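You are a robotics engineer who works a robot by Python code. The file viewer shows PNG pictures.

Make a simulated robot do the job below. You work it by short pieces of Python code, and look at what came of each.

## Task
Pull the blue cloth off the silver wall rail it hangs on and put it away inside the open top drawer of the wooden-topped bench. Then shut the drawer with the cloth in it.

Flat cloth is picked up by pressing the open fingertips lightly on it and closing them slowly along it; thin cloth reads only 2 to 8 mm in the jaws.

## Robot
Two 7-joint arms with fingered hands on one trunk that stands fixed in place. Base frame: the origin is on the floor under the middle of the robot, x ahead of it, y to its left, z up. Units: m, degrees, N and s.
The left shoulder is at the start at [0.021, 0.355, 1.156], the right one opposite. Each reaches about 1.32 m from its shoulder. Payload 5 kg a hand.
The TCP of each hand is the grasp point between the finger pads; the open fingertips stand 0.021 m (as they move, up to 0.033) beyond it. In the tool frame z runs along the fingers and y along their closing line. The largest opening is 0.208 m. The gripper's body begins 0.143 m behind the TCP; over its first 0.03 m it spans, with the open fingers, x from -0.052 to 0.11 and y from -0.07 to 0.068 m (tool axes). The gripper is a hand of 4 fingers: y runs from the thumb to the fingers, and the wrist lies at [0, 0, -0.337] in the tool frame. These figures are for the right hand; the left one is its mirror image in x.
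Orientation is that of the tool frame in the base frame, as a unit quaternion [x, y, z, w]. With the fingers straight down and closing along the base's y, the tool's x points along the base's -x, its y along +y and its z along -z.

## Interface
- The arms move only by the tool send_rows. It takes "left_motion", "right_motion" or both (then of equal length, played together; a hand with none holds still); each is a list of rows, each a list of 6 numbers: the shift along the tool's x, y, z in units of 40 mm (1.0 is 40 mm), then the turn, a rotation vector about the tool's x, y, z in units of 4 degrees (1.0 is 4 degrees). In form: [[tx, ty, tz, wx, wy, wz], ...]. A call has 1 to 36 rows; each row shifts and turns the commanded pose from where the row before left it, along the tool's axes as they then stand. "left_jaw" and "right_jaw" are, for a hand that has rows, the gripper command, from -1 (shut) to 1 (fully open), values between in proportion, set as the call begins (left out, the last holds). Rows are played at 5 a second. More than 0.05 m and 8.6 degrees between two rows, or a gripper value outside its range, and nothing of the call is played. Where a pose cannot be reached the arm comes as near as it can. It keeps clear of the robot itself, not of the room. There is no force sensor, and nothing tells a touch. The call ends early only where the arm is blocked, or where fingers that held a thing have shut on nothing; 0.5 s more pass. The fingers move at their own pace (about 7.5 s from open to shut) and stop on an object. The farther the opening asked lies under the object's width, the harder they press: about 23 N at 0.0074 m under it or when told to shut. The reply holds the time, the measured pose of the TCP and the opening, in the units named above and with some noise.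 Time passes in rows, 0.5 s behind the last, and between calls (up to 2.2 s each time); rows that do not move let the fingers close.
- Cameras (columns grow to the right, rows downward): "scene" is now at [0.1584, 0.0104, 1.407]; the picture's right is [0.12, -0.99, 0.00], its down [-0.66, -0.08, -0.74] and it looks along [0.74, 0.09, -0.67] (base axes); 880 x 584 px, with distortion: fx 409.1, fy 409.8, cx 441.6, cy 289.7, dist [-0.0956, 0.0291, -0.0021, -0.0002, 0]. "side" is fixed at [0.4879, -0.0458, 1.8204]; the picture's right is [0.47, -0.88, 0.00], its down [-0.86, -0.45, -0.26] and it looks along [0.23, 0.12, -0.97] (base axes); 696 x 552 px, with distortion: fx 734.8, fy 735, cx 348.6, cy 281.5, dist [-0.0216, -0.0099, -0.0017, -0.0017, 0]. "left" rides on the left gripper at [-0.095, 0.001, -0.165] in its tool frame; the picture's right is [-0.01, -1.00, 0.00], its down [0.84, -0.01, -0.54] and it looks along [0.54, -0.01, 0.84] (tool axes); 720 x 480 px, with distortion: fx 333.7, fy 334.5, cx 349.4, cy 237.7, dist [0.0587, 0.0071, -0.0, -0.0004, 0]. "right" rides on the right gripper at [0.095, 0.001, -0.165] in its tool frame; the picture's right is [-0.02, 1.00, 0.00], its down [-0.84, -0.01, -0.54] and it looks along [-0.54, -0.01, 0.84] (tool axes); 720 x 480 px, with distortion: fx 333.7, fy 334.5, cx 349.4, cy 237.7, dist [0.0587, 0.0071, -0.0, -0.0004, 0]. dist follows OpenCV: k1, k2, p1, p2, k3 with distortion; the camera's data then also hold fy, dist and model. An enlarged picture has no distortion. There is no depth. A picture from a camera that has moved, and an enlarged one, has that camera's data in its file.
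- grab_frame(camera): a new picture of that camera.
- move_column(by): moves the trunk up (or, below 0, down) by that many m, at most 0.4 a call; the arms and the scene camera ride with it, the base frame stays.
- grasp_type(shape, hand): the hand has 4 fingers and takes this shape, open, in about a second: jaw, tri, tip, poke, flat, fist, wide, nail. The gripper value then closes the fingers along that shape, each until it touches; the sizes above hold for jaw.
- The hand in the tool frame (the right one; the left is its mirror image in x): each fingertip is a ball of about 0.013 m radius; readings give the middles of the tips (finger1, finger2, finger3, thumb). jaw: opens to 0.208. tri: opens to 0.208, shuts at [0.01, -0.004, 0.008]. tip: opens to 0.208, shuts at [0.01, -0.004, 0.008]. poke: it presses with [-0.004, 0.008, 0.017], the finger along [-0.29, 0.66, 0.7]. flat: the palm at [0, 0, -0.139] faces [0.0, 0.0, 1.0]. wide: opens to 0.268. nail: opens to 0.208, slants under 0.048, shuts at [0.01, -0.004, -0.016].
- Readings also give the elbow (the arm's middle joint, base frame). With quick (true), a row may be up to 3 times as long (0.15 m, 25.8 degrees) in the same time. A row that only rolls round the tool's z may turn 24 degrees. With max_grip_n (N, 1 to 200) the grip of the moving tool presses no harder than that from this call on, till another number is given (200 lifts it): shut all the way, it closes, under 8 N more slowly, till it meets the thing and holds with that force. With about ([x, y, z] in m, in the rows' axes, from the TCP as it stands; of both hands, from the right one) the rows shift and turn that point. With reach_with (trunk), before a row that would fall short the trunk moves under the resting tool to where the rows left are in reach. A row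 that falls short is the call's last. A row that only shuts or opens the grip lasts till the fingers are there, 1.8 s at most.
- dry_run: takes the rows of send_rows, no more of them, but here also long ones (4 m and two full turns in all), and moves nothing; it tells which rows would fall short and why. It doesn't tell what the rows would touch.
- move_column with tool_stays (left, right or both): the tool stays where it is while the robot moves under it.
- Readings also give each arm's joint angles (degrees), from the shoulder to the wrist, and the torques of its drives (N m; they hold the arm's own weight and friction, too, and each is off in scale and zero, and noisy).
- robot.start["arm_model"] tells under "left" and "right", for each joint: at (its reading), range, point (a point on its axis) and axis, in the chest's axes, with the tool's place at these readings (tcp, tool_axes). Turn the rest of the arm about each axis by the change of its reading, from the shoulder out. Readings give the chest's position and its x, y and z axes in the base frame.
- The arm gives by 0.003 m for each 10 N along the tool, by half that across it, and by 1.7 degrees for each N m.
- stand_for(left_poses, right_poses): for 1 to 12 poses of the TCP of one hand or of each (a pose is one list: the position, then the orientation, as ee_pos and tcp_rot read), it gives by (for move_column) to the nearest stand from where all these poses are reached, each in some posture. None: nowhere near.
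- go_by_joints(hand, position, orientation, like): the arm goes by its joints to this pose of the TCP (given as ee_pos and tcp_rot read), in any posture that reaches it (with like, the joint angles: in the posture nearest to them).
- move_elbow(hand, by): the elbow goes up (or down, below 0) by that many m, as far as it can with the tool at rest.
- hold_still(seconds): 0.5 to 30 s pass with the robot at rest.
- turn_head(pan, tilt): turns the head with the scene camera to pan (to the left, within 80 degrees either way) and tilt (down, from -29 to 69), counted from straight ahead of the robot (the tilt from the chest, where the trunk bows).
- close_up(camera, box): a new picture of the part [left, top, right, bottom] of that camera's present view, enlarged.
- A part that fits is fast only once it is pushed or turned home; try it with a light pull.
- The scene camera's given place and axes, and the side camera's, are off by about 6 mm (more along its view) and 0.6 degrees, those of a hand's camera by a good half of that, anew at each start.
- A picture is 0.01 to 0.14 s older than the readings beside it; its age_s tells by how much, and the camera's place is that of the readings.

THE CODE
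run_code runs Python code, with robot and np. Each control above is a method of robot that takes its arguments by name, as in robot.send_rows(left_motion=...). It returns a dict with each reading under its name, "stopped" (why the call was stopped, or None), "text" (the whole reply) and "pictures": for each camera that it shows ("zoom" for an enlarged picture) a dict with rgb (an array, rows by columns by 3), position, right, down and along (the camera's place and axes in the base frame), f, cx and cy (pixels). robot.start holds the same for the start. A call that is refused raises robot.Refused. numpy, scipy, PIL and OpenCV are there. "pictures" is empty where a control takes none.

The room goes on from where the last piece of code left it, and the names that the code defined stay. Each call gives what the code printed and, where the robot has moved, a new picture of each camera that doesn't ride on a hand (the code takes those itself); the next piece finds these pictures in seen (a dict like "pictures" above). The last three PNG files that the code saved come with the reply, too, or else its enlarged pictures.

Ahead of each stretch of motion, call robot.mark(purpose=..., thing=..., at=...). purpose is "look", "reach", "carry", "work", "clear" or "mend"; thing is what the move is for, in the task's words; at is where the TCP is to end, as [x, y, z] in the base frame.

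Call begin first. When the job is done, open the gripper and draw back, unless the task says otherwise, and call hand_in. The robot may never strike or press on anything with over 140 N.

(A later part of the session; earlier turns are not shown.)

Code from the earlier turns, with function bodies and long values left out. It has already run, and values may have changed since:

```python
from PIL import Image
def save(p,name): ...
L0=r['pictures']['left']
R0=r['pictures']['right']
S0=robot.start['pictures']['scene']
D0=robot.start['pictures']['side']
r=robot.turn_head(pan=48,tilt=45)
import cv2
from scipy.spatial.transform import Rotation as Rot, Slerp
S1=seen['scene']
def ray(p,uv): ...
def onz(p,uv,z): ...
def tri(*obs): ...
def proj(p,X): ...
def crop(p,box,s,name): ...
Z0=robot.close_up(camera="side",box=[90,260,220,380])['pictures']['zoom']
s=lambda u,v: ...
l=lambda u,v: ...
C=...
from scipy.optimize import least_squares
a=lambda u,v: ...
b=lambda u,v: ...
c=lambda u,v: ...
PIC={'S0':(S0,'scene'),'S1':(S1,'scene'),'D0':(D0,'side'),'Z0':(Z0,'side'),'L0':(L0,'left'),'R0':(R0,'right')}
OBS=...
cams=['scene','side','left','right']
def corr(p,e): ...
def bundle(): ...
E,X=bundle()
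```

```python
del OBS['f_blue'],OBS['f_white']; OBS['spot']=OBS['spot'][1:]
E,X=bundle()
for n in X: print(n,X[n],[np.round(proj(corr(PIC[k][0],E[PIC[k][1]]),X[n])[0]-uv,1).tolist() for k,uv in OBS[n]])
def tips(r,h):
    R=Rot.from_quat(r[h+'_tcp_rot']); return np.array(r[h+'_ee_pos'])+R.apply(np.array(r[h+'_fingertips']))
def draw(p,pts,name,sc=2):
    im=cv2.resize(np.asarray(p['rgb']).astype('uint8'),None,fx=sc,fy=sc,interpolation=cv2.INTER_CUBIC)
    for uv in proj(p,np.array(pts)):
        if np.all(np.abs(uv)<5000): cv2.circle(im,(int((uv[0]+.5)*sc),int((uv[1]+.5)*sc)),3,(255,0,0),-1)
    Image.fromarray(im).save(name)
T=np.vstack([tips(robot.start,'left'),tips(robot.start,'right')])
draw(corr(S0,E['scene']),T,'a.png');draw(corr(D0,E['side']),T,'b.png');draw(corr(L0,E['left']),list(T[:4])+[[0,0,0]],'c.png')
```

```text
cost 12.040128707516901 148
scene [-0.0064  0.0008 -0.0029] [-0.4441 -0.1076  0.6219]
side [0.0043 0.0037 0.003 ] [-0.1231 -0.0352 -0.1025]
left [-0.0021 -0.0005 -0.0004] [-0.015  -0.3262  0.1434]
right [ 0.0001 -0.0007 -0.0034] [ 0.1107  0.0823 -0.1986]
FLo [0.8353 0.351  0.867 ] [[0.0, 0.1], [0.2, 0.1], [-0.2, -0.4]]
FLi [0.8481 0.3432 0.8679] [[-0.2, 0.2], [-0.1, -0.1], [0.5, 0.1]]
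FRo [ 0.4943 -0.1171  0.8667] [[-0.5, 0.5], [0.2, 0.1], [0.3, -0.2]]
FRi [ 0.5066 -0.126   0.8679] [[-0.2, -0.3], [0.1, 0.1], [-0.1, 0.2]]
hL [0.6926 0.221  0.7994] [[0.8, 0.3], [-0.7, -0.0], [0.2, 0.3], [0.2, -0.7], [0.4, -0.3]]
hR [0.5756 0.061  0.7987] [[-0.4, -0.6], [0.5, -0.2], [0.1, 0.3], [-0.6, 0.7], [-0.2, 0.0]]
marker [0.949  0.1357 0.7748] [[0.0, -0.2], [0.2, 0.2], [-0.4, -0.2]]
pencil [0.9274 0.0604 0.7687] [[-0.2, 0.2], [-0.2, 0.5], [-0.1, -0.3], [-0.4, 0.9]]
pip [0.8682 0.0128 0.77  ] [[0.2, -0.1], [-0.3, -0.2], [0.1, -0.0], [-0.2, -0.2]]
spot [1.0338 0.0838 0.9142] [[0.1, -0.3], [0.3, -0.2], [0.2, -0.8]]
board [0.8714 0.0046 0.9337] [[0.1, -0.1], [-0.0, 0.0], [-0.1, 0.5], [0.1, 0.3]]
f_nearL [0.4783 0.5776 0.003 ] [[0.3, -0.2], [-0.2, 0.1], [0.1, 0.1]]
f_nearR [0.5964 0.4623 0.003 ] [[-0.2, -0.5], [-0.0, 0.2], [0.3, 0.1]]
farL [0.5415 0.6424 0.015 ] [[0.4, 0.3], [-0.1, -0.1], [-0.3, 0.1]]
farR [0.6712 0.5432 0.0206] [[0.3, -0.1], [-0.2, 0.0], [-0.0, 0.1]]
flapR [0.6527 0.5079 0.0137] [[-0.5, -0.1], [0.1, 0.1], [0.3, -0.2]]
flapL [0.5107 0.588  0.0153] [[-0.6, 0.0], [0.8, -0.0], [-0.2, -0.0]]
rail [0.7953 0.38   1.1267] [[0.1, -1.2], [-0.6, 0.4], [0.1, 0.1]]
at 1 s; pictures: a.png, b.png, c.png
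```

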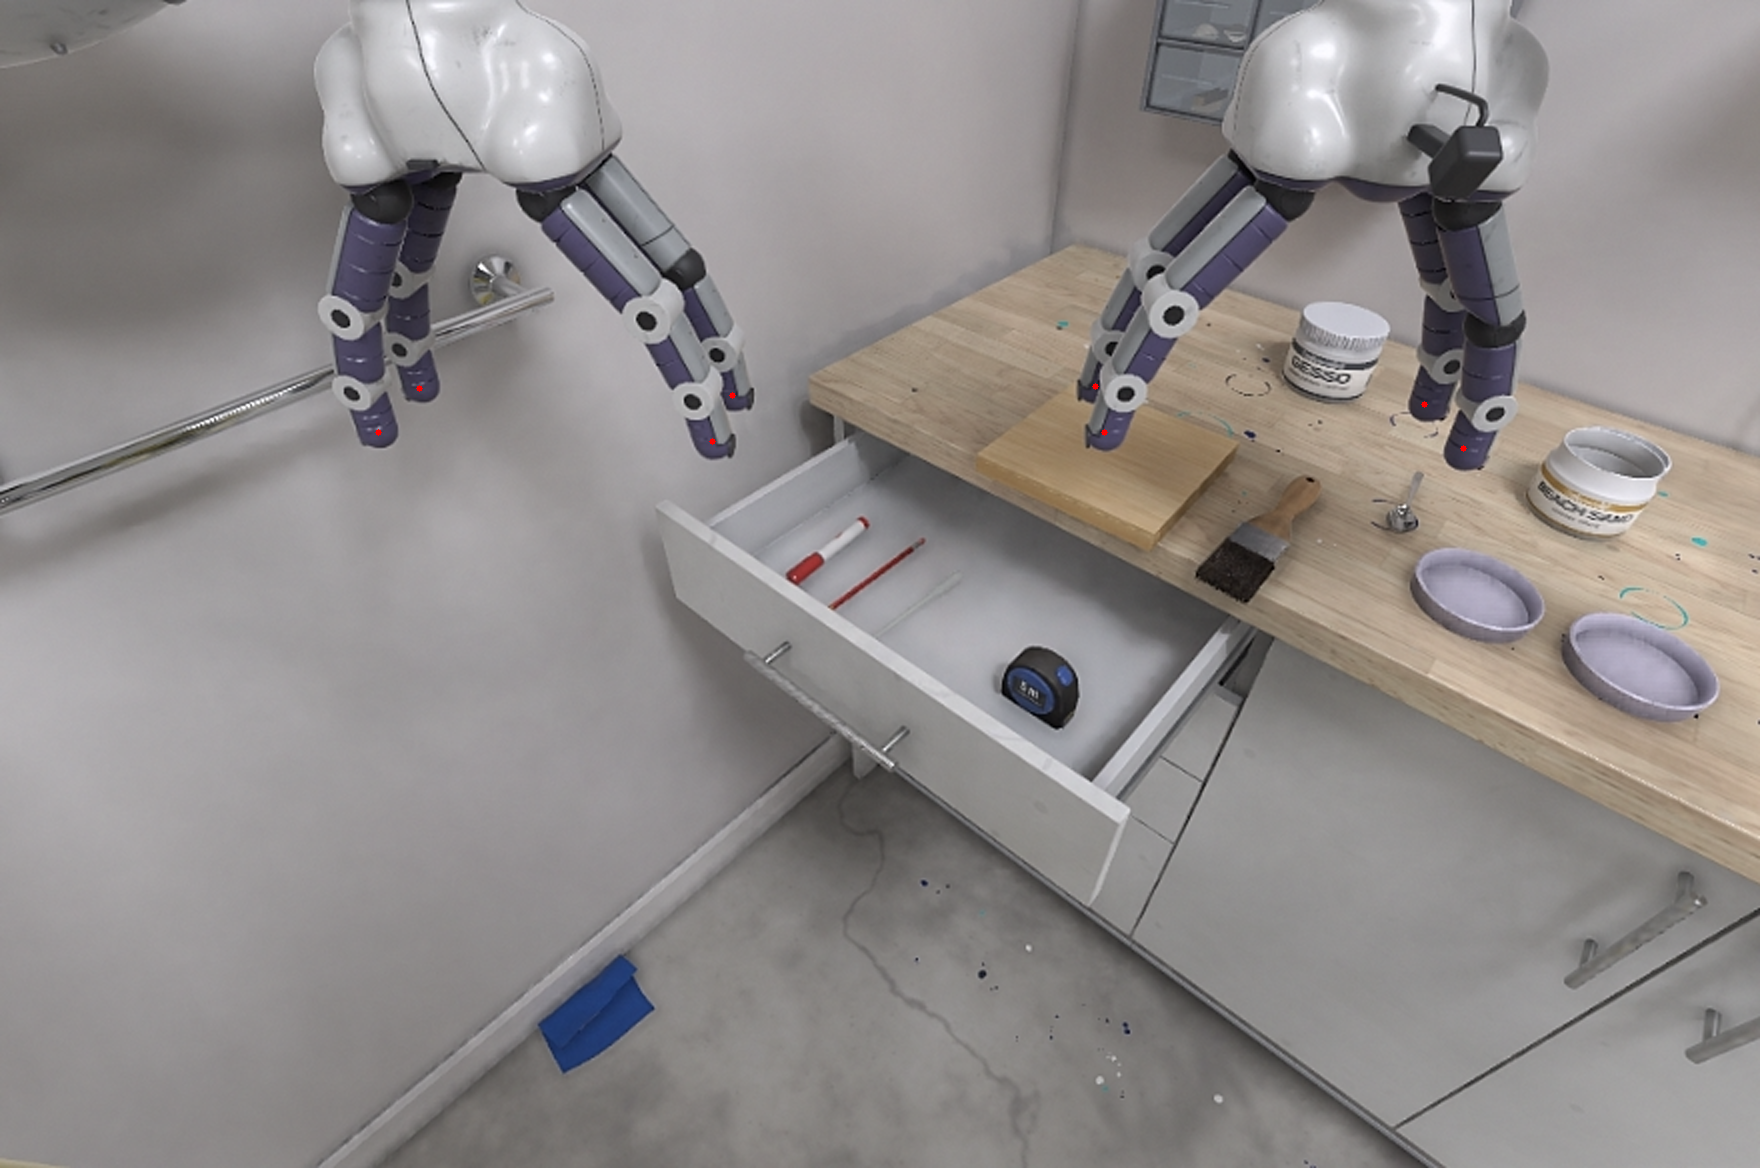

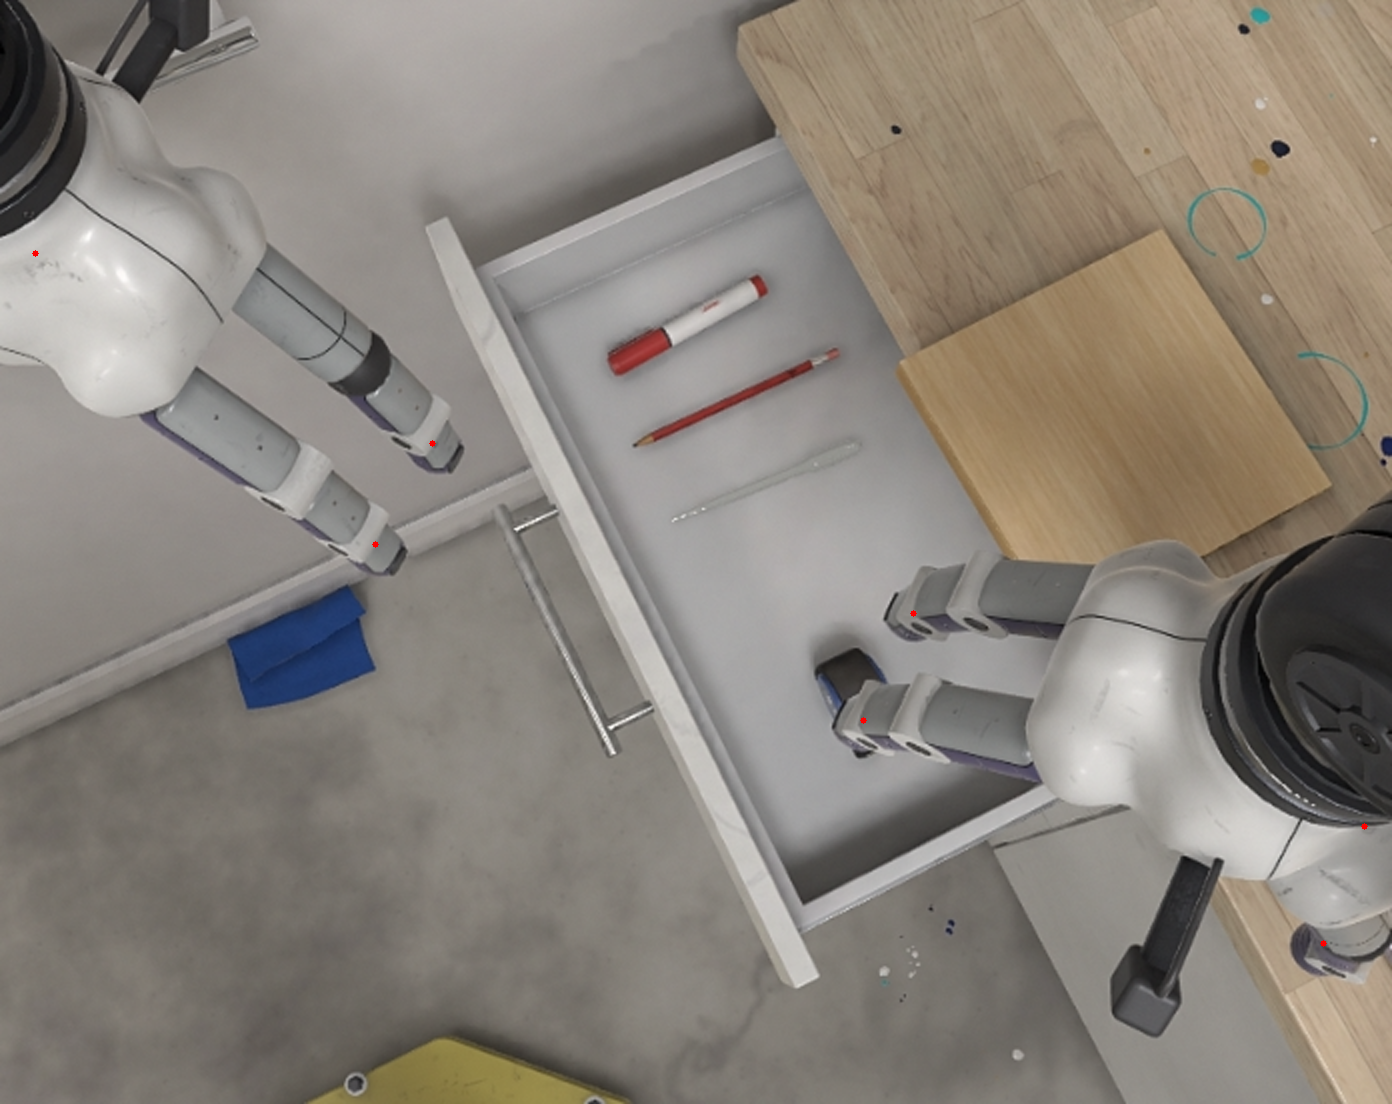

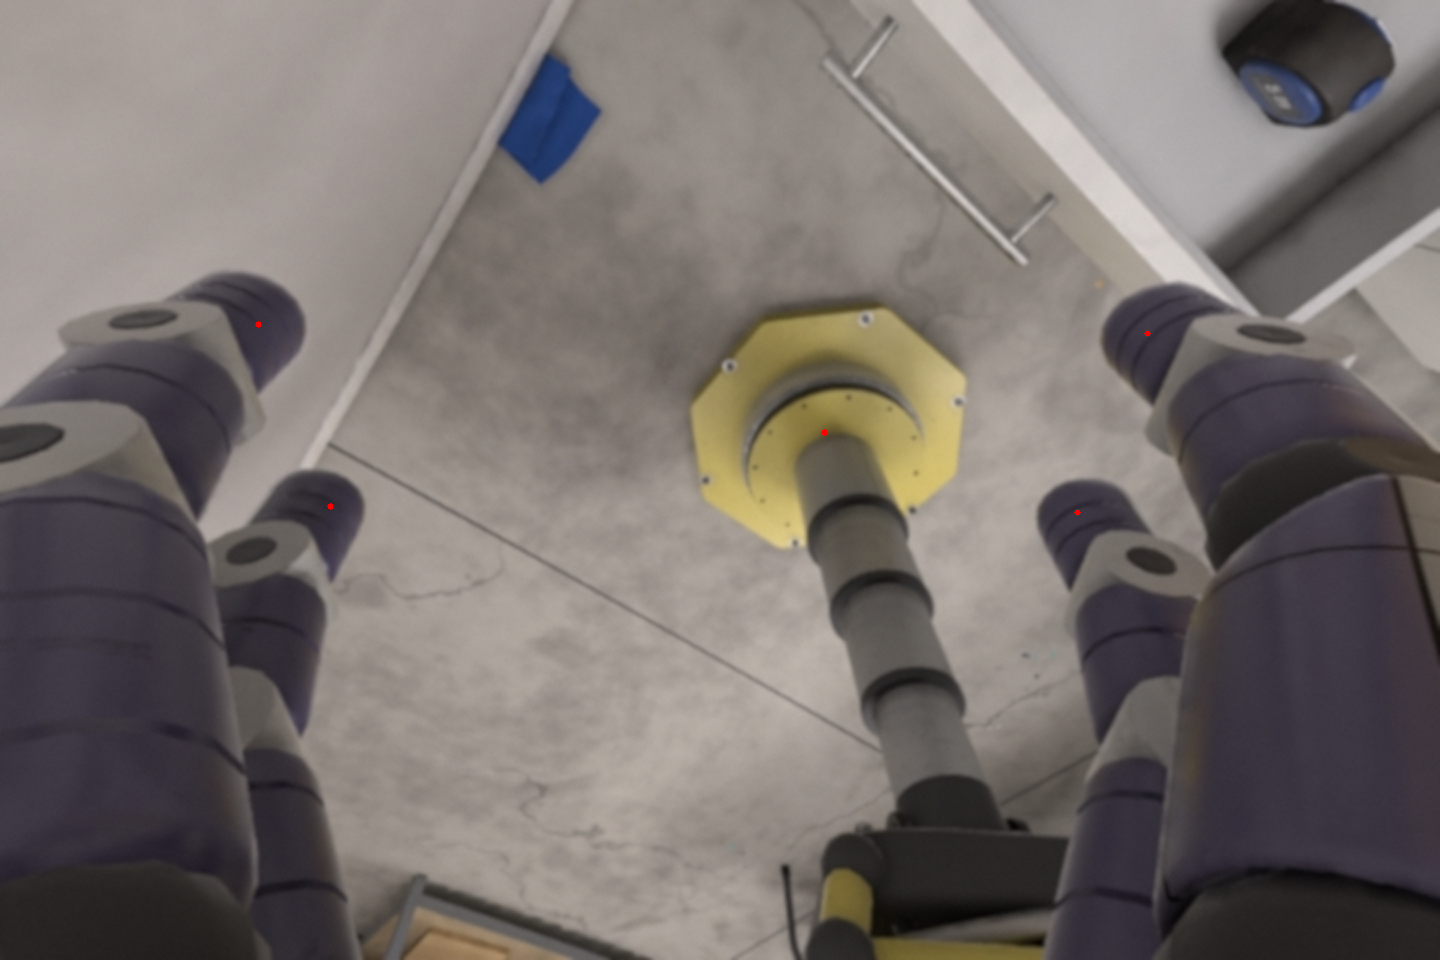

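```python
nv=X['FLo']-X['FRo']; nv[2]=0; nv/=np.linalg.norm(nv); uv_=np.array([nv[1],-nv[0],0]); zv=np.array([0,0,1.])
RM=np.stack([uv_,nv,zv],1)
toR=lambda p:np.array(p)@RM
toB=lambda p:np.array(p,float)@RM.T
print(RM)
for n in X: print(n,toR(X[n]))
cS0,cS1,cD0,cZ0,cL0,cR0=[corr(PIC[k][0],E[PIC[k][1]]) for k in['S0','S1','D0','Z0','L0','R0']]
def onn(p,uv,n):
    o,v=ray(p,uv); return toR(o+v*(n-o@nv)/(v@nv))
def onu(p,uv,u):
    o,v=ray(p,uv); return toR(o+v*(u-o@uv_)/(v@uv_))
print('skirt base',[toR(onz(cZ0,q,0)) for q in [(0,350),(696,35)]],[toR(onz(cS0,q,0)) for q in [s(0,690),s(800,5)]],[toR(onz(cL0,q,0)) for q in [l(30,835),l(470,5),(165,222)]])
for z in (0.05,0.07,0.09):
    print(z,'skirt top/wall',[toR(onz(cZ0,q,z))[1].round(3) for q in [(0,258),(385,70)]],[toR(onz(cS0,q,z))[1].round(3) for q in [s(0,530),s(640,0)]],[toR(onz(cL0,q,z))[1].round(3) for q in [l(0,755),l(395,0)]])
print('rail left end',onn(cS1,(349,126),0.776),'flange',onn(cS1,(363,108),0.845),onn(cS1,(586,101),0.845),onn(cS0,(247,141),0.845))
AM=robot.start['arm_model']
def fk(h,q,chest=np.array([0,0,1.1564])):
    m=AM[h]; P=np.array(m['point'],float); A=np.array(m['axis'],float); t=np.array(m['tcp'],float); Rt=np.array(m['tool_axes'],float).T
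    dq=np.radians(np.array(q)-np.array(m['at']))
    for i in range(7):
        R=Rot.from_rotvec(A[i]/np.linalg.norm(A[i])*dq[i]).as_matrix(); o=P[i].copy()
        P[i+1:]=(P[i+1:]-o)@R.T+o; A[i+1:]=A[i+1:]@R.T; t=R@(t-o)+o; Rt=R@Rt
    return P+chest,A,t+chest,Rt
P,A,t,Rt=fk('left',robot.start['left_joint angles'])
print(toR(P))
draw(cS1,list(P),'a.png')
def toolR(az,tilt_n=0,tilt_u=0):
    # az: azimuth of tool x in the room frame (0=u, 90=n); tilt_n: fingers lean toward +n; tilt_u: toward +u
    x=np.array([np.cos(np.radians(az)),np.sin(np.radians(az)),0]); z=np.array([0,0,-1.]); M=np.stack([x,np.cross(z,x),z],1)
    return Rot.from_matrix(RM@Rot.from_rotvec(np.radians([tilt_n,-tilt_u,0])).as_matrix()@M)
Rg=toolR(90,8); print(toR(Rg.as_matrix().T))
pg=toB([0.133,0.775,0.025])
print(robot.stand_for(left_poses=[list(pg)+list(Rg.as_quat())])['text'])
def rows_from(p0,R0_,poses):
    rows=[];p=np.array(p0,float);R=R0_
    for q,S in poses:
        rows.append(list(R.inv().apply(q-p)/0.04)+list(np.degrees((R.inv()*S).as_rotvec())/4)); p,R=np.array(q),S
    return [[float(v) for v in r] for r in rows]
p0=np.array(r['left_ee_pos']);Rl0=Rot.from_quat(r['left_tcp_rot'])
d=robot.dry_run(left_motion=rows_from(p0,Rl0,[(toB([0.2,0.48,0.85]),toolR(160)),(toB([0.15,0.5,0.4]),toolR(90,4)),(pg,Rg)]))
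print(d)
```

```text
[[ 0.8083  0.5887  0.    ]
 [-0.5887  0.8083  0.    ]
 [ 0.      0.      1.    ]]
FLo [0.4686 0.7755 0.867 ]
FLi [0.4834 0.7767 0.8679]
FRo [0.4686 0.1963 0.8667]
FRi [0.4837 0.1964 0.8679]
hL [0.4297 0.5863 0.7994]
hR [0.4293 0.3882 0.7987]
marker [0.6872 0.6684 0.7748]
pencil [0.714  0.5948 0.7687]
pip [0.6943 0.5215 0.77  ]
spot [0.7863 0.6764 0.9142]
board [0.7017 0.5167 0.9337]
f_nearL [0.0465 0.7485 0.003 ]
f_nearR [0.2099 0.7248 0.003 ]
farL [0.0595 0.8381 0.015 ]
farR [0.2228 0.8342 0.0206]
flapR [0.2286 0.7948 0.0137]
flapL [0.0667 0.776  0.0153]
rail [0.4192 0.7754 1.1267]
skirt base [array([-0.0387,  0.8411,  0.    ]), array([0.3772, 0.838 , 0.    ])] [array([-0.0508,  0.8421,  0.    ]), array([0.4189, 0.8406, 0.    ])] [array([-0.1413,  0.8346,  0.    ]), array([0.303 , 0.8388, 0.    ]), array([-0.7026,  0.8328,  0.    ])]
0.05 skirt top/wall [np.float64(0.872), np.float64(0.878)] [np.float64(0.878), np.float64(0.877)] [np.float64(0.856), np.float64(0.857)]
0.07 skirt top/wall [np.float64(0.865), np.float64(0.871)] [np.float64(0.866), np.float64(0.865)] [np.float64(0.853), np.float64(0.854)]
0.09 skirt top/wall [np.float64(0.858), np.float64(0.864)] [np.float64(0.855), np.float64(0.854)] [np.float64(0.85), np.float64(0.851)]
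rail left end [-0.0199  0.776   1.1297] flange [0.0005 0.845  1.1308] [0.4022 0.845  1.1254] [0.3993 0.845  1.126 ]
[[-0.142   0.2289  1.1564]
 [-0.193   0.299   1.1564]
 [-0.1763  0.4418  1.2083]
 [-0.1033  0.7666  1.3417]
 [ 0.0389  0.7336  1.394 ]
 [ 0.3163  0.5953  1.473 ]
 [ 0.3165  0.5955  1.418 ]]
[[ 0.      0.9903  0.1392]
 [ 1.      0.      0.    ]
 [ 0.      0.1392 -0.9903]]
by: -0.2
{'stopped': None, 'text': 'left hand would fall short: row 3 (row 3: joint 7 at its end (1 is at the shoulder); short by 0.013 m and 0.0 degrees; another posture of the arm reaches the last pose; with reach_with the robot looks for a place from which the rows are in reach)\nleft fingertips at the last pose, as now bent (base frame): [[0.64, 0.456, 0.014], [0.674, 0.502, 0.022], [0.484, 0.64, 0.022], [0.45, 0.594, 0.014]]', 'left hand would fall short': 'row 3 (row 3: joint 7 at its end (1 is at the shoulder); short by 0.013 m and 0.0 degrees; another posture of the arm reaches the last pose; with reach_with the robot looks for a place from which the rows are in reach)', 'left fingertips at the last pose, as now bent (base frame)': [[0.64, 0.456, 0.014], [0.674, 0.502, 0.022], [0.484, 0.64, 0.022], [0.45, 0.594, 0.014]], 'pictures': {}}
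at 1 s; pictures: scene, side, a.png
```

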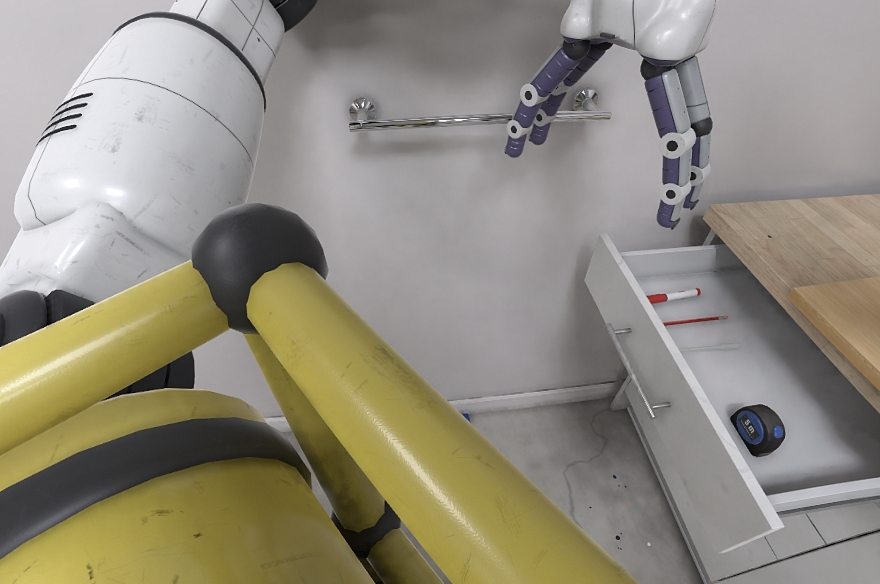

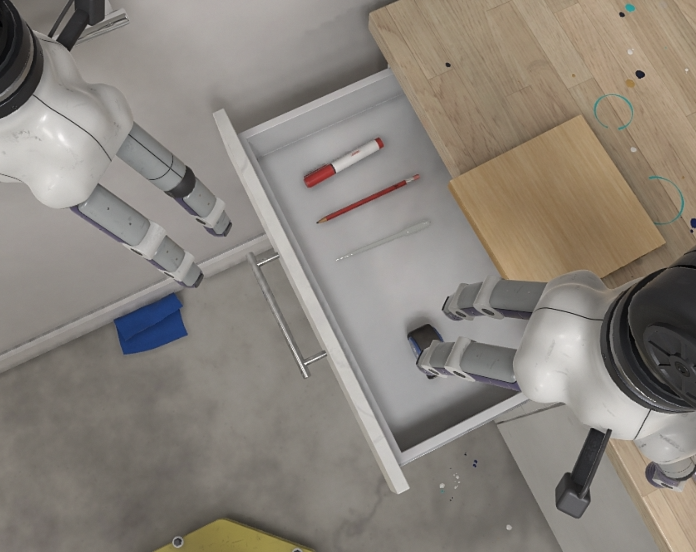

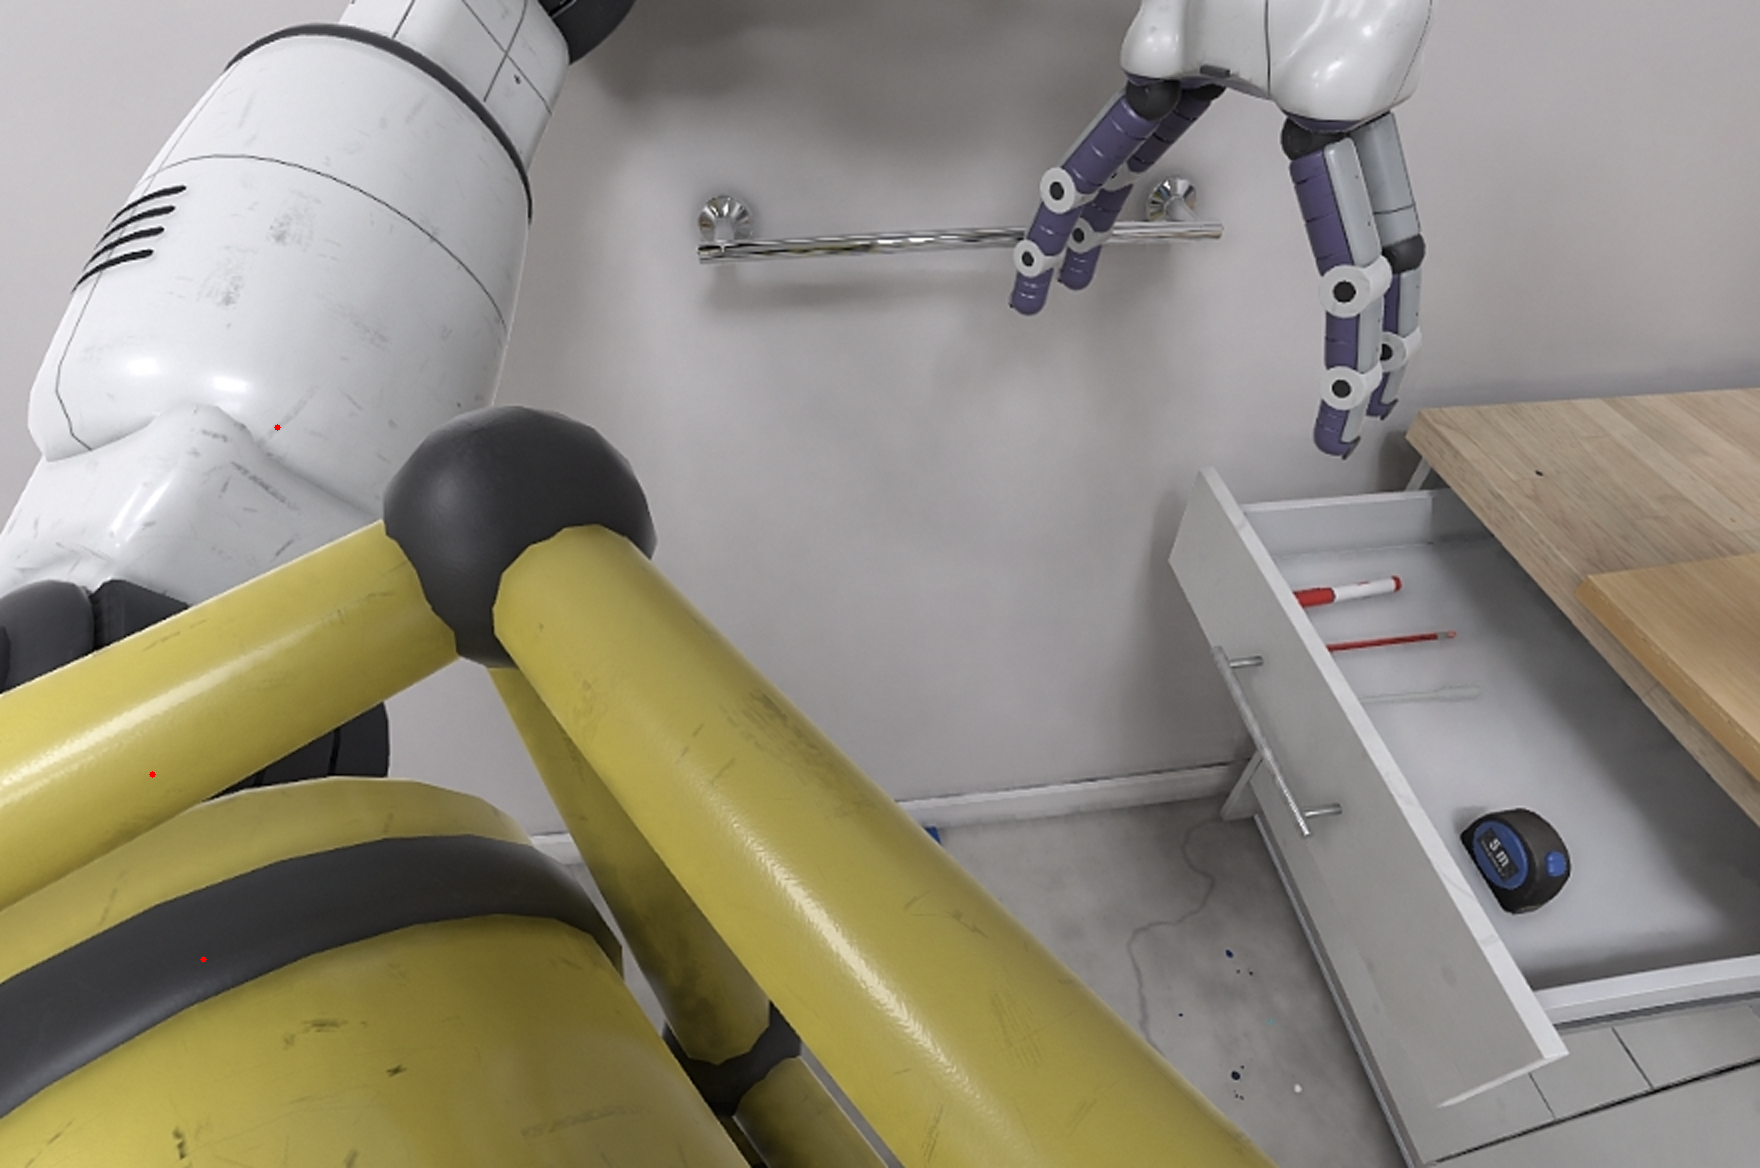

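```python
LIM=np.array(AM['left']['range'])
def jac(h,q,chest):
    P,A,t,Rt=fk(h,q,chest); J=np.vstack([np.cross(A,t-P).T,A.T]); return J,P,t,Rt
def ikstep(h,q,p,R,chest,it=30,W=np.ones(7)):
    q=np.array(q,float)
    for _ in range(it):
        J,P,t,Rt=jac(h,q,chest); e=np.r_[p-t,(R*Rot.from_matrix(Rt).inv()).as_rotvec()]
        if np.linalg.norm(e)<1e-5: break
        Jw=J*W; dq=W*(Jw.T@np.linalg.solve(Jw@Jw.T+1e-5*np.eye(6),e)); dq*=min(1,0.2/np.abs(dq).max()); q+=np.degrees(dq)
    return q,np.linalg.norm(e)
def family(h,q,p,R,chest,steps=12,ds=8):
    out=[]
    for sg in(1,-1):
        qq=q.copy();prev=None;lst=[]
        for k in range(steps):
            J=jac(h,qq,chest)[0]; ns=np.linalg.svd(J)[2][-1]
            if prev is None: ns*=sg*np.sign(ns[2])
            elif ns@prev<0: ns=-ns
            prev=ns; qq,_=ikstep(h,qq+ns*ds,p,R,chest); lst.append(qq.copy())
        out=lst[::-1]+[q] if sg==1 else out+lst
    return out
def interp(wps,n):
    out=[]
    for (p,R),(q,S) in zip(wps[:-1],wps[1:]):
        sl=Slerp([0,1],Rot.concatenate([R,S]))
        out+=[(p+(q-p)*t,sl(t)) for t in np.linspace(0,1,n+1)[1:]]
    return out
ch=np.array([0,0,1.1564]); q0=np.array(r['left_joint angles'])
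print('start family')
for qq in family('left',q0,p0,Rl0,ch,8,10): print(qq.round(0),toR(fk('left',qq,ch)[0][3]))
q=q0.copy()
for i,(p,R) in enumerate(interp([(p0,Rl0),(toB([0.2,0.48,0.85]),toolR(160)),(toB([0.15,0.5,0.4]),toolR(90,4)),(pg+[0,0,.15],Rg)],12)):
    q,e=ikstep('left',q,p,R,ch)
    if i%3==2: print(toR(p),q.round(0),toR(fk('left',q,ch)[0][3]),round(e,4))
print('grasp family (trunk -0.15)')
ch2=ch-[0,0,.15]
for qq in family('left',q,pg,Rg,ch2,10,15): print(qq.round(0),toR(fk('left',qq,ch2)[0][3]))
```

```text
start family
[ 81.  28. -37. 103. -87. 139. -16.] [0.0493 0.7466 1.1121]
[ 84.  32. -43. 103. -84. 134. -17.] [0.024  0.7613 1.1394]
[ 88.  35. -49. 103. -81. 129. -18.] [0.0002 0.7719 1.168 ]
[ 93.  38. -55. 103. -78. 125. -19.] [-0.0217  0.7786  1.1971]
[ 97.  40. -62. 103. -76. 120. -20.] [-0.0416  0.782   1.2263]
[102.  42. -69. 103. -73. 116. -21.] [-0.0597  0.7822  1.2554]
[107.  43. -76. 103. -71. 112. -23.] [-0.0759  0.7797  1.2841]
[113.  44. -83. 103. -68. 108. -24.] [-0.0904  0.7746  1.3124]
[118.  44. -90. 103. -65. 104. -26.] [-0.1033  0.7666  1.3417]
[123.  44. -97. 103. -63. 100. -28.] [-0.1148  0.7572  1.3685]
[ 128.   43. -103.  103.  -60.   97.  -30.] [-0.1248  0.7449  1.3963]
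[ 133.   42. -110.  103.  -57.   93.  -32.] [-0.1332  0.7301  1.4241]
[ 138.   40. -117.  103.  -54.   90.  -34.] [-0.1401  0.7125  1.4518]
[ 143.   38. -124.  103.  -51.   86.  -37.] [-0.1451  0.6921  1.4793]
[ 147.   35. -130.  103.  -47.   83.  -40.] [-0.148   0.6687  1.5062]
[ 151.   32. -136.  103.  -43.   79.  -43.] [-0.1487  0.6425  1.532 ]
[ 155.   29. -142.  103.  -39.   76.  -47.] [-0.1468  0.6137  1.5562]
[0.2879 0.5672 1.0625] [113.  47. -89. 113. -68. 100. -35.] [-0.1216  0.7824  1.3056] 0.0
[0.2586 0.5381 0.9916] [109.  50. -90. 122. -72.  96. -44.] [-0.1344  0.7932  1.2719] 0.0
[0.2293 0.5091 0.9208] [104.  51. -92. 130. -78.  91. -53.] [-0.1412  0.8006  1.2386] 0.0
[0.2  0.48 0.85] [ 99.  52. -95. 136. -85.  87. -62.] [-0.1415  0.805   1.2045] 0.0
[0.1875 0.485  0.7375] [  90.   52. -102.  137.  -99.   83.  -78.] [-0.1408  0.8072  1.1488] 0.0
[0.175 0.49  0.625] [  82.   51. -110.  134. -113.   77.  -94.] [-0.1351  0.8032  1.0978] 0.0
[0.1625 0.495  0.5125] [  76.   48. -118.  127. -124.   70. -110.] [-0.1207  0.7936  1.0505] 0.0
[0.15 0.5  0.4 ] [  70.   44. -124.  118. -133.   62. -124.] [-0.0967  0.7769  1.0035] 0.0
[0.1458 0.5688 0.3438] [  68.   45. -126.  109. -133.   55. -130.] [-0.1123  0.777   0.995 ] 0.0
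[0.1415 0.6375 0.2875] [  66.   45. -127.   98. -132.   47. -136.] [-0.115   0.7723  0.9804] 0.0
[0.1373 0.7063 0.2313] [  63.   43. -128.   86. -127.   39. -143.] [-0.1065  0.7618  0.9581] 0.0
[0.133 0.775 0.175] [  59.   39. -129.   71. -119.   32. -154.] [-0.0885  0.7425  0.9252] 0.0
grasp family (trunk -0.15)
[   6.   24.  -18.   71. -161.   68. -206.] [-0.2415  0.5075  0.5425]
[   8.   30.  -28.   71. -156.   65. -199.] [-0.2518  0.5483  0.5643]
[  12.   34.  -38.   71. -150.   62. -193.] [-0.2541  0.5866  0.5885]
[  17.   38.  -49.   71. -145.   59. -187.] [-0.2493  0.6211  0.6138]
[  22.   41.  -60.   71. -140.   56. -182.] [-0.2387  0.6512  0.6391]
[  28.   43.  -72.   71. -136.   52. -177.] [-0.2233  0.6769  0.6638]
[  35.   44.  -83.   71. -132.   49. -173.] [-0.2039  0.6983  0.6878]
[  41.   44.  -95.   71. -129.   45. -168.] [-0.1808  0.7157  0.7109]
[  48.   43. -106.   71. -125.   41. -164.] [-0.154   0.7291  0.7333]
[  54.   42. -118.   71. -122.   36. -159.] [-0.1232  0.7382  0.7548]
[  59.   39. -129.   71. -119.   32. -154.] [-0.0885  0.7425  0.7752]
[  64.   35. -140.   71. -116.   26. -148.] [-0.0499  0.7409  0.7935]
[  68.   30. -150.   71. -113.   21. -142.] [-0.0088  0.7327  0.8088]
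[  71.   25. -160.   71. -113.   15. -134.] [0.032  0.718  0.8196]
[  72.   21. -168.   71. -115.   10. -125.] [0.0656 0.7006 0.825 ]
[  73.   17. -173.   71. -121.    7. -114.] [0.0874 0.6864 0.8266]
[  73.   15. -176.   71. -129.    5. -103.] [0.1003 0.6768 0.8267]
[  73.   14. -178.   71. -139.    4.  -91.] [0.1083 0.6703 0.8264]
[  73.   13. -179.   71. -149.    4.  -80.] [0.1139 0.6656 0.8261]
[  73.   12. -181.   71. -159.    3.  -69.] [0.1182 0.6617 0.8257]
[  73.   12. -181.   71. -169.    3.  -58.] [0.1219 0.6583 0.8253]
at 1 s; pictures: none, as the robot has not moved
```

```python
from scipy.interpolate import CubicSpline, PchipInterpolator
def segd(p,a,b):
    t=np.clip(((p-a)@(b-a))/((b-a)@(b-a)),0,1); return np.linalg.norm(p-(a+np.outer(t,b-a)),axis=1)
def clear(q,chest):
    P=toR(fk('left',q,chest)[0]); ts=np.linspace(0,1,15)[:,None]
    pts=np.vstack([P[i]+(P[j]-P[i])*ts for i,j in[(1,3),(3,4),(4,5)]])
    return 0.852-pts[:,1].max(), segd(pts,np.array([-0.02,.776,1.127]),np.array([.42,.776,1.127])).min()-0.01
def spline(wps,N,ease=(True,True)):
    # wps: rows of [u,n,z,az,tilt_n,tilt_u]
    w=np.array(wps,float); d=np.r_[0,np.cumsum(np.linalg.norm(np.diff(w[:,:3],axis=0),axis=1)+1e-6)]
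    cs=CubicSpline(d,w[:,:3],bc_type='natural'); ca=PchipInterpolator(d,w[:,3:])
    tt=np.linspace(0,d[-1],600); L=np.r_[0,np.cumsum(np.linalg.norm(np.diff(cs(tt),axis=0),axis=1))]
    v=np.ones(N); k=min(3,N//2)
    for i in range(k):
        if ease[0]: v[i]*=(i+1)/(k+1)
        if ease[1]: v[-1-i]*=(i+1)/(k+1)
    t=np.interp(np.cumsum(v)/v.sum()*L[-1],L,tt)
    return [(toB(p),toolR(*a_)) for p,a_ in zip(cs(t),ca(t))]
def sim(q,poses,chest,pr=0):
    mw=mr=9
    for i,(p,R) in enumerate(poses):
        q,e=ikstep('left',q,p,R,chest)
        out=(q<LIM[:,0]+3)|(q>LIM[:,1]-3)
        if out.any(): q,e=ikstep('left',np.clip(q,LIM[:,0]+3,LIM[:,1]-3),p,R,chest,W=1.0*~out)
        cw,cr=clear(q,chest); mw=min(mw,cw);mr=min(mr,cr)
        if pr and i%pr==pr-1: print(i,toR(p).round(3),q.round(0),toR(fk('left',q,chest)[0][3]).round(3),round(cw,3),round(cr,3),round(e,4))
    return q,round(mw,3),round(mr,3)
fam=family('left',q0,p0,Rl0,ch,8,10)
for dz in(0,0.08):
  c_=ch-[0,0,dz]
  for nmin in(0.25,0.33,0.42,0.5):
    W=[[0.317,0.596,1.133-dz,217.7,0,0],[0.275,nmin+0.3*(0.596-nmin),1.02-dz,185,0,0],[0.245,nmin,0.80-dz,150,0,0],[0.215,nmin+.03,0.56-dz,120,2,0],[0.17,0.5*(nmin+.7),0.36-dz,98,5,0],[0.135,0.70,0.24-dz,92,8,0]]
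    print(dz,nmin,[(k-8,)+sim(fam[k],spline(W,36),c_)[1:] for k in(8,10,12,14)])
```

```text
0 0.25 [(0, np.float64(0.085), np.float64(0.078)), (2, np.float64(0.091), np.float64(0.073)), (4, np.float64(0.091), np.float64(0.073)), (6, np.float64(0.091), np.float64(0.073))]
0 0.33 [(0, np.float64(0.085), np.float64(0.02)), (2, np.float64(0.09), np.float64(0.033)), (4, np.float64(0.09), np.float64(0.043)), (6, np.float64(0.09), np.float64(0.043))]
0 0.42 [(0, np.float64(0.064), np.float64(0.001)), (2, np.float64(0.073), np.float64(-0.005)), (4, np.float64(0.086), np.float64(0.01)), (6, np.float64(0.086), np.float64(0.011))]
0 0.5 [(0, np.float64(0.048), np.float64(0.016)), (2, np.float64(0.052), np.float64(0.009)), (4, np.float64(0.064), np.float64(-0.006)), (6, np.float64(0.077), np.float64(-0.005))]
0.08 0.25 [(0, np.float64(0.085), np.float64(0.067)), (2, np.float64(0.091), np.float64(0.105)), (4, np.float64(0.091), np.float64(0.126)), (6, np.float64(0.091), np.float64(0.126))]
0.08 0.33 [(0, np.float64(0.085), np.float64(0.015)), (2, np.float64(0.09), np.float64(0.036)), (4, np.float64(0.09), np.float64(0.07)), (6, np.float64(0.09), np.float64(0.079))]
0.08 0.42 [(0, np.float64(0.064), np.float64(0.005)), (2, np.float64(0.073), np.float64(-0.002)), (4, np.float64(0.086), np.float64(0.01)), (6, np.float64(0.086), np.float64(0.027))]
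0.08 0.5 [(0, np.float64(0.048), np.float64(0.016)), (2, np.float64(0.052), np.float64(0.016)), (4, np.float64(0.064), np.float64(0.004)), (6, np.float64(0.077), np.float64(-0.004))]
at 1 s; pictures: none, as the robot has not moved
```

```python
P=fk('left',q0)[0]; La=np.linalg.norm(P[3]-P[1]); Lb=np.linalg.norm(P[5]-P[3]); print(La,Lb)
def worst(w,dz):
    S=np.array([-0.193,0.299,1.1564-dz]); ax=w-S; d=np.linalg.norm(ax); ax/=d
    if d>La+Lb-.005: return 9,9
    ca=(La**2+d*d-Lb**2)/(2*La*d); up=zv-ax*ax[2]; up/=np.linalg.norm(up); lf=np.cross(up,ax)
    ph=np.radians(np.arange(0,181,5))[:,None]
    El=S+La*ca*ax+La*np.sqrt(1-ca*ca)*(np.cos(ph)*up+np.sin(ph)*lf)
    pts=np.vstack([El+(w-El)*t for t in np.linspace(0,1,8)])
    return 0.852-pts[:,1].max(), segd(pts,np.array([-0.02,.776,1.127]),np.array([.42,.776,1.127])).min()-0.01
for dz in(0,0.09):
    print('dz',dz)
    for z in np.arange(1.15,0,-0.1):
        row=[]
        for u in(0.6,0.45,0.31,0.25,0.2,0.135):
            best=None
            for n in np.arange(0.0,0.78,0.01):
                cw,cr=worst(np.array([u,n,z+0.337]),dz)
                if cw<0.09 or cr<0.09: break
                best=round(float(n),2)
            row.append(best)
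        print(round(z,2),row)
```

```text
0.5109593915200062 0.4718214174875914
dz 0
1.15 [0.77, 0.52, 0.37, 0.35, 0.33, 0.33]
1.05 [0.76, 0.4, 0.3, 0.28, 0.27, 0.26]
0.95 [0.65, 0.34, 0.25, 0.23, 0.23, 0.22]
0.85 [0.54, 0.31, 0.23, 0.21, 0.2, 0.2]
0.75 [0.53, 0.31, 0.23, 0.21, 0.2, 0.2]
0.65 [0.63, 0.33, 0.25, 0.23, 0.22, 0.22]
0.55 [0.76, 0.39, 0.29, 0.27, 0.26, 0.25]
0.45 [0.77, 0.5, 0.36, 0.33, 0.32, 0.31]
0.35 [0.77, 0.76, 0.49, 0.45, 0.42, 0.41]
0.25 [0.77, 0.77, 0.76, 0.76, 0.76, 0.59]
0.15 [0.77, 0.77, 0.76, 0.76, 0.76, 0.76]
0.05 [0.77, 0.77, 0.77, 0.77, 0.77, 0.76]
dz 0.09
1.15 [0.77, 0.55, 0.39, 0.35, 0.34, 0.33]
1.05 [0.76, 0.41, 0.3, 0.28, 0.27, 0.26]
0.95 [0.74, 0.35, 0.26, 0.24, 0.23, 0.22]
0.85 [0.56, 0.31, 0.23, 0.21, 0.21, 0.2]
0.75 [0.54, 0.31, 0.23, 0.21, 0.2, 0.2]
0.65 [0.61, 0.33, 0.25, 0.23, 0.22, 0.22]
0.55 [0.76, 0.38, 0.29, 0.27, 0.26, 0.25]
0.45 [0.76, 0.49, 0.36, 0.33, 0.32, 0.31]
0.35 [0.77, 0.76, 0.48, 0.44, 0.42, 0.38]
0.25 [0.77, 0.76, 0.76, 0.58, 0.51, 0.46]
0.15 [0.77, 0.77, 0.76, 0.76, 0.76, 0.62]
0.05 [0.77, 0.77, 0.76, 0.76, 0.76, 0.76]
at 1 s; pictures: none, as the robot has not moved
```

```python
W1=[list(toR(p0))+[217.7,0,0],[0.31,0.39,1.075,185,0,0],[0.295,0.24,0.87,145,0,0],[0.28,0.23,0.66,120,0,0],[0.245,0.32,0.45,104,3,0],[0.19,0.50,0.295,96,6,0],[0.14,0.69,0.24,93,8,0]]
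path1=spline(W1,36)
rows1=rows_from(p0,Rl0,path1); ra=np.array(rows1)
print(np.linalg.norm(ra[:,:3],axis=1).max()*.04,np.linalg.norm(ra[:,3:],axis=1).max()*4)
print(sim(q0,path1,ch,3))
print([tuple(np.round(worst(toR(p+R.apply([0,0,-.337])),0),3).tolist()) for p,R in path1])
HP=np.array([[x,y,z] for x in(-.056,.056) for y in(-.13,.13) for z in(.03,-.1,-.22)]+[[-.125,y,z] for y in(-.03,.03) for z in(-.14,-.22)])
for p,R in path1[::2]:
    H=toR(p+R.apply(HP)); m=(H[:,2]>0.65)&(H[:,2]<0.95)
    if m.any(): print(toR(p).round(2),'max u near drawer height',H[m,0].max().round(3))
print(robot.dry_run(left_motion=rows1)['text'])
print(robot.dry_run(left_motion=rows_from(p0,Rl0,path1[1::2]+[(toB([0.137,0.775,0.12]),toolR(92,8))]))['text'])
```

```text
0.04159042777754817 6.748376329933469
2 [0.316 0.535 1.123] [117.  41. -88. 108. -64. 102. -28.] [-0.082  0.761  1.345] 0.091 0.211 0.0
5 [0.311 0.415 1.089] [115.  34. -85. 116. -63.  97. -32.] [-0.022  0.741  1.348] 0.111 0.208 0.0
8 [0.305 0.318 1.013] [110.  26. -85. 123. -67.  91. -39.] [0.052 0.715 1.323] 0.137 0.196 0.0
11 [0.297 0.253 0.907] [103.  19. -90. 128. -77.  86. -48.] [0.118 0.689 1.268] 0.163 0.155 0.0
14 [0.29  0.224 0.786] [ 95.  15. -98. 129. -91.  81. -58.] [0.156 0.671 1.194] 0.181 0.115 0.0
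17 [0.28  0.23  0.662] [  87.   14. -109.  127. -104.   76.  -71.] [0.158 0.669 1.121] 0.183 0.097 0.0
20 [0.264 0.266 0.544] [  81.   16. -119.  123. -116.   70.  -82.] [0.139 0.676 1.063] 0.176 0.109 0.0
23 [0.242 0.328 0.439] [  77.   19. -128.  117. -125.   64.  -91.] [0.109 0.689 1.022] 0.163 0.127 0.0
26 [0.216 0.412 0.351] [  74.   23. -134.  109. -131.   56. -100.] [0.068 0.708 0.997] 0.144 0.137 0.0
29 [0.186 0.515 0.288] [  72.   28. -139.  102. -133.   47. -109.] [0.026 0.729 0.99 ] 0.123 0.135 0.0
32 [0.155 0.631 0.253] [  73.   33. -144.   93. -132.   38. -118.] [-0.011  0.749  0.998] 0.103 0.122 0.0
35 [0.14 0.69 0.24] [  72.   35. -144.   89. -129.   34. -126.] [-0.035  0.758  0.997] 0.094 0.122 0.0
(array([  72.1338,   35.4897, -144.    ,   88.5561, -129.3114,   34.122 ,
       -125.6938]), np.float64(0.086), np.float64(0.097))
[(0.071, 0.012), (0.073, 0.013), (0.078, 0.019), (0.084, 0.028), (0.092, 0.036), (0.102, 0.046), (0.112, 0.054), (0.122, 0.061), (0.131, 0.069), (0.141, 0.072), (0.151, 0.078), (0.16, 0.081), (0.167, 0.085), (0.173, 0.089), (0.177, 0.092), (0.179, 0.094), (0.179, 0.096), (0.177, 0.097), (0.173, 0.099), (0.17, 0.102), (0.166, 0.105), (0.162, 0.109), (0.157, 0.111), (0.151, 0.113), (0.145, 0.116), (0.139, 0.117), (0.132, 0.117), (0.126, 0.116), (0.12, 0.115), (0.113, 0.113), (0.107, 0.109), (0.101, 0.105), (0.096, 0.102), (0.092, 0.099), (0.09, 0.099), (0.089, 0.099)]
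[0.3  0.27 0.94] max u near drawer height 0.403
[0.29 0.24 0.87] max u near drawer height 0.416
[0.29 0.22 0.79] max u near drawer height 0.422
[0.28 0.22 0.7 ] max u near drawer height 0.423
[0.28 0.24 0.62] max u near drawer height 0.417
[0.26 0.27 0.54] max u near drawer height 0.406
[0.25 0.3  0.47] max u near drawer height 0.39
every row is in reach
left fingertips at the last pose, as now bent (base frame): [[0.601, 0.387, 0.23], [0.632, 0.435, 0.238], [0.436, 0.563, 0.236], [0.404, 0.515, 0.228]]
every row is in reach
left fingertips at the last pose, as now bent (base frame): [[0.646, 0.456, 0.109], [0.678, 0.504, 0.117], [0.485, 0.635, 0.116], [0.452, 0.587, 0.108]]
at 1 s; pictures: scene, side
```

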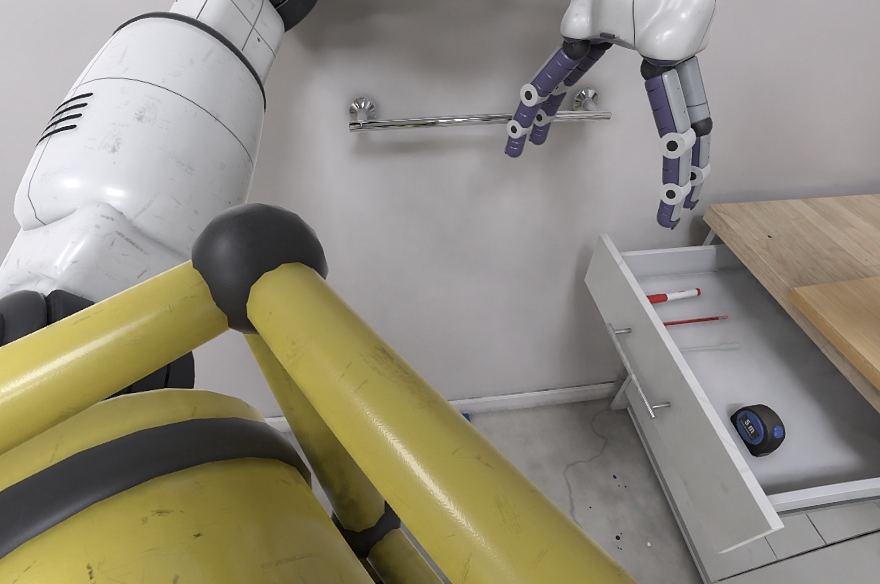

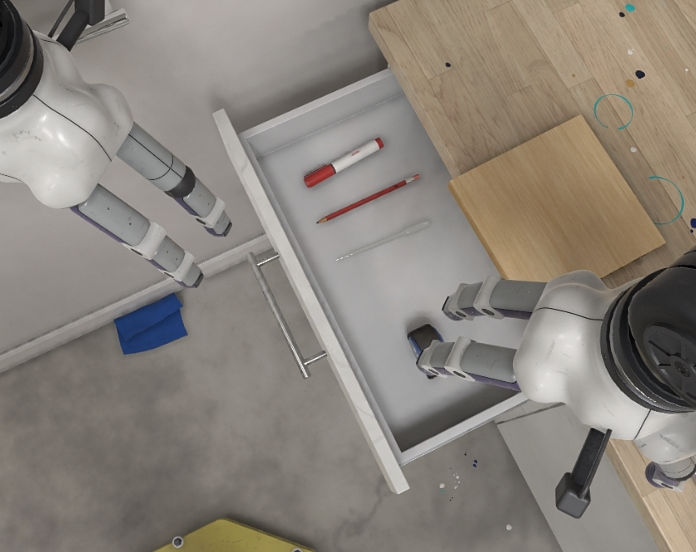

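```python
W1[-2]=[0.197,0.47,0.29,96,6,0]; W1[-1]=[0.15,0.65,0.21,93,8,0]
path1=spline(W1,36); rows1=rows_from(p0,Rl0,path1)
print(sim(q0,path1,ch)[1:], robot.dry_run(left_motion=rows1)['text'][:40])
def show(r):
    print('stopped',r['stopped'],'t',r['time'])
    print('L tcp(room)',toR(r['left_ee_pos']),'open',r['left_opening'],'q',r['left_joint angles'],'tau',r['left_joint torques'])
    print('elbow(room)',toR(r['left_elbow']),'chest',r['chest position'],'R tcp',toR(r['right_ee_pos']))
    print('tips tool',r['left_fingertips']); print('tips room',toR(tips(r,'left')).round(4).tolist())
robot.mark(purpose="reach",thing="blue cloth",at=[float(v) for v in toB([0.137,0.775,0.03])])
robot.turn_head(pan=15,tilt=52)
r=robot.send_rows(left_motion=rows1,left_jaw=-0.12)
cur=path1[-1]
show(r); print(r['text'][-300:]); print(r['pictures'].keys())
L1=robot.grab_frame(camera="left")['pictures']['left']; save(L1,'a.png')
```

```text
(np.float64(0.086), np.float64(0.098)) every row is in reach
left fingertips at
stopped None t 10.4
L tcp(room) [0.1501 0.6498 0.2104] open 0.0915 q [58.7, 39.7, -124.2, 86.6, -133.5, 44.0, -134.3] tau [45.66, 17.31, 16.91, 8.59, -0.59, 1.7, 0.03]
elbow(room) [-0.0952  0.7461  0.9248] chest [-0.0004, 0.0003, 1.1564] R tcp [0.634  0.231  1.1357]
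tips tool [[-0.029, 0.0599, 0.0075], [0.029, 0.0574, 0.0081], [0.029, -0.0575, 0.0077], [-0.0296, -0.0585, 0.0079]]
tips room [[0.2115, 0.6255, 0.1992], [0.2058, 0.6828, 0.2065], [0.091, 0.6763, 0.2065], [0.0933, 0.6183, 0.1984]]
.04, -0.63]
right_elbow: [0.4253, -0.5877, 1.362]
left joints allow a turn about the tool's z of: [50.0, -360.0]
trunk travel left (down, up): [-0.534, 0.087]
chest position: [-0.0004, 0.0003, 1.1564]
chest axes: [[1.0, 0.0, -0.0024], [0.0, 1.0, 0.0], [0.0024, 0.0, 1.0]]
head pan, tilt: [15.1, 52.1]
dict_keys([])
at 10 s; pictures: scene, side, a.png
```

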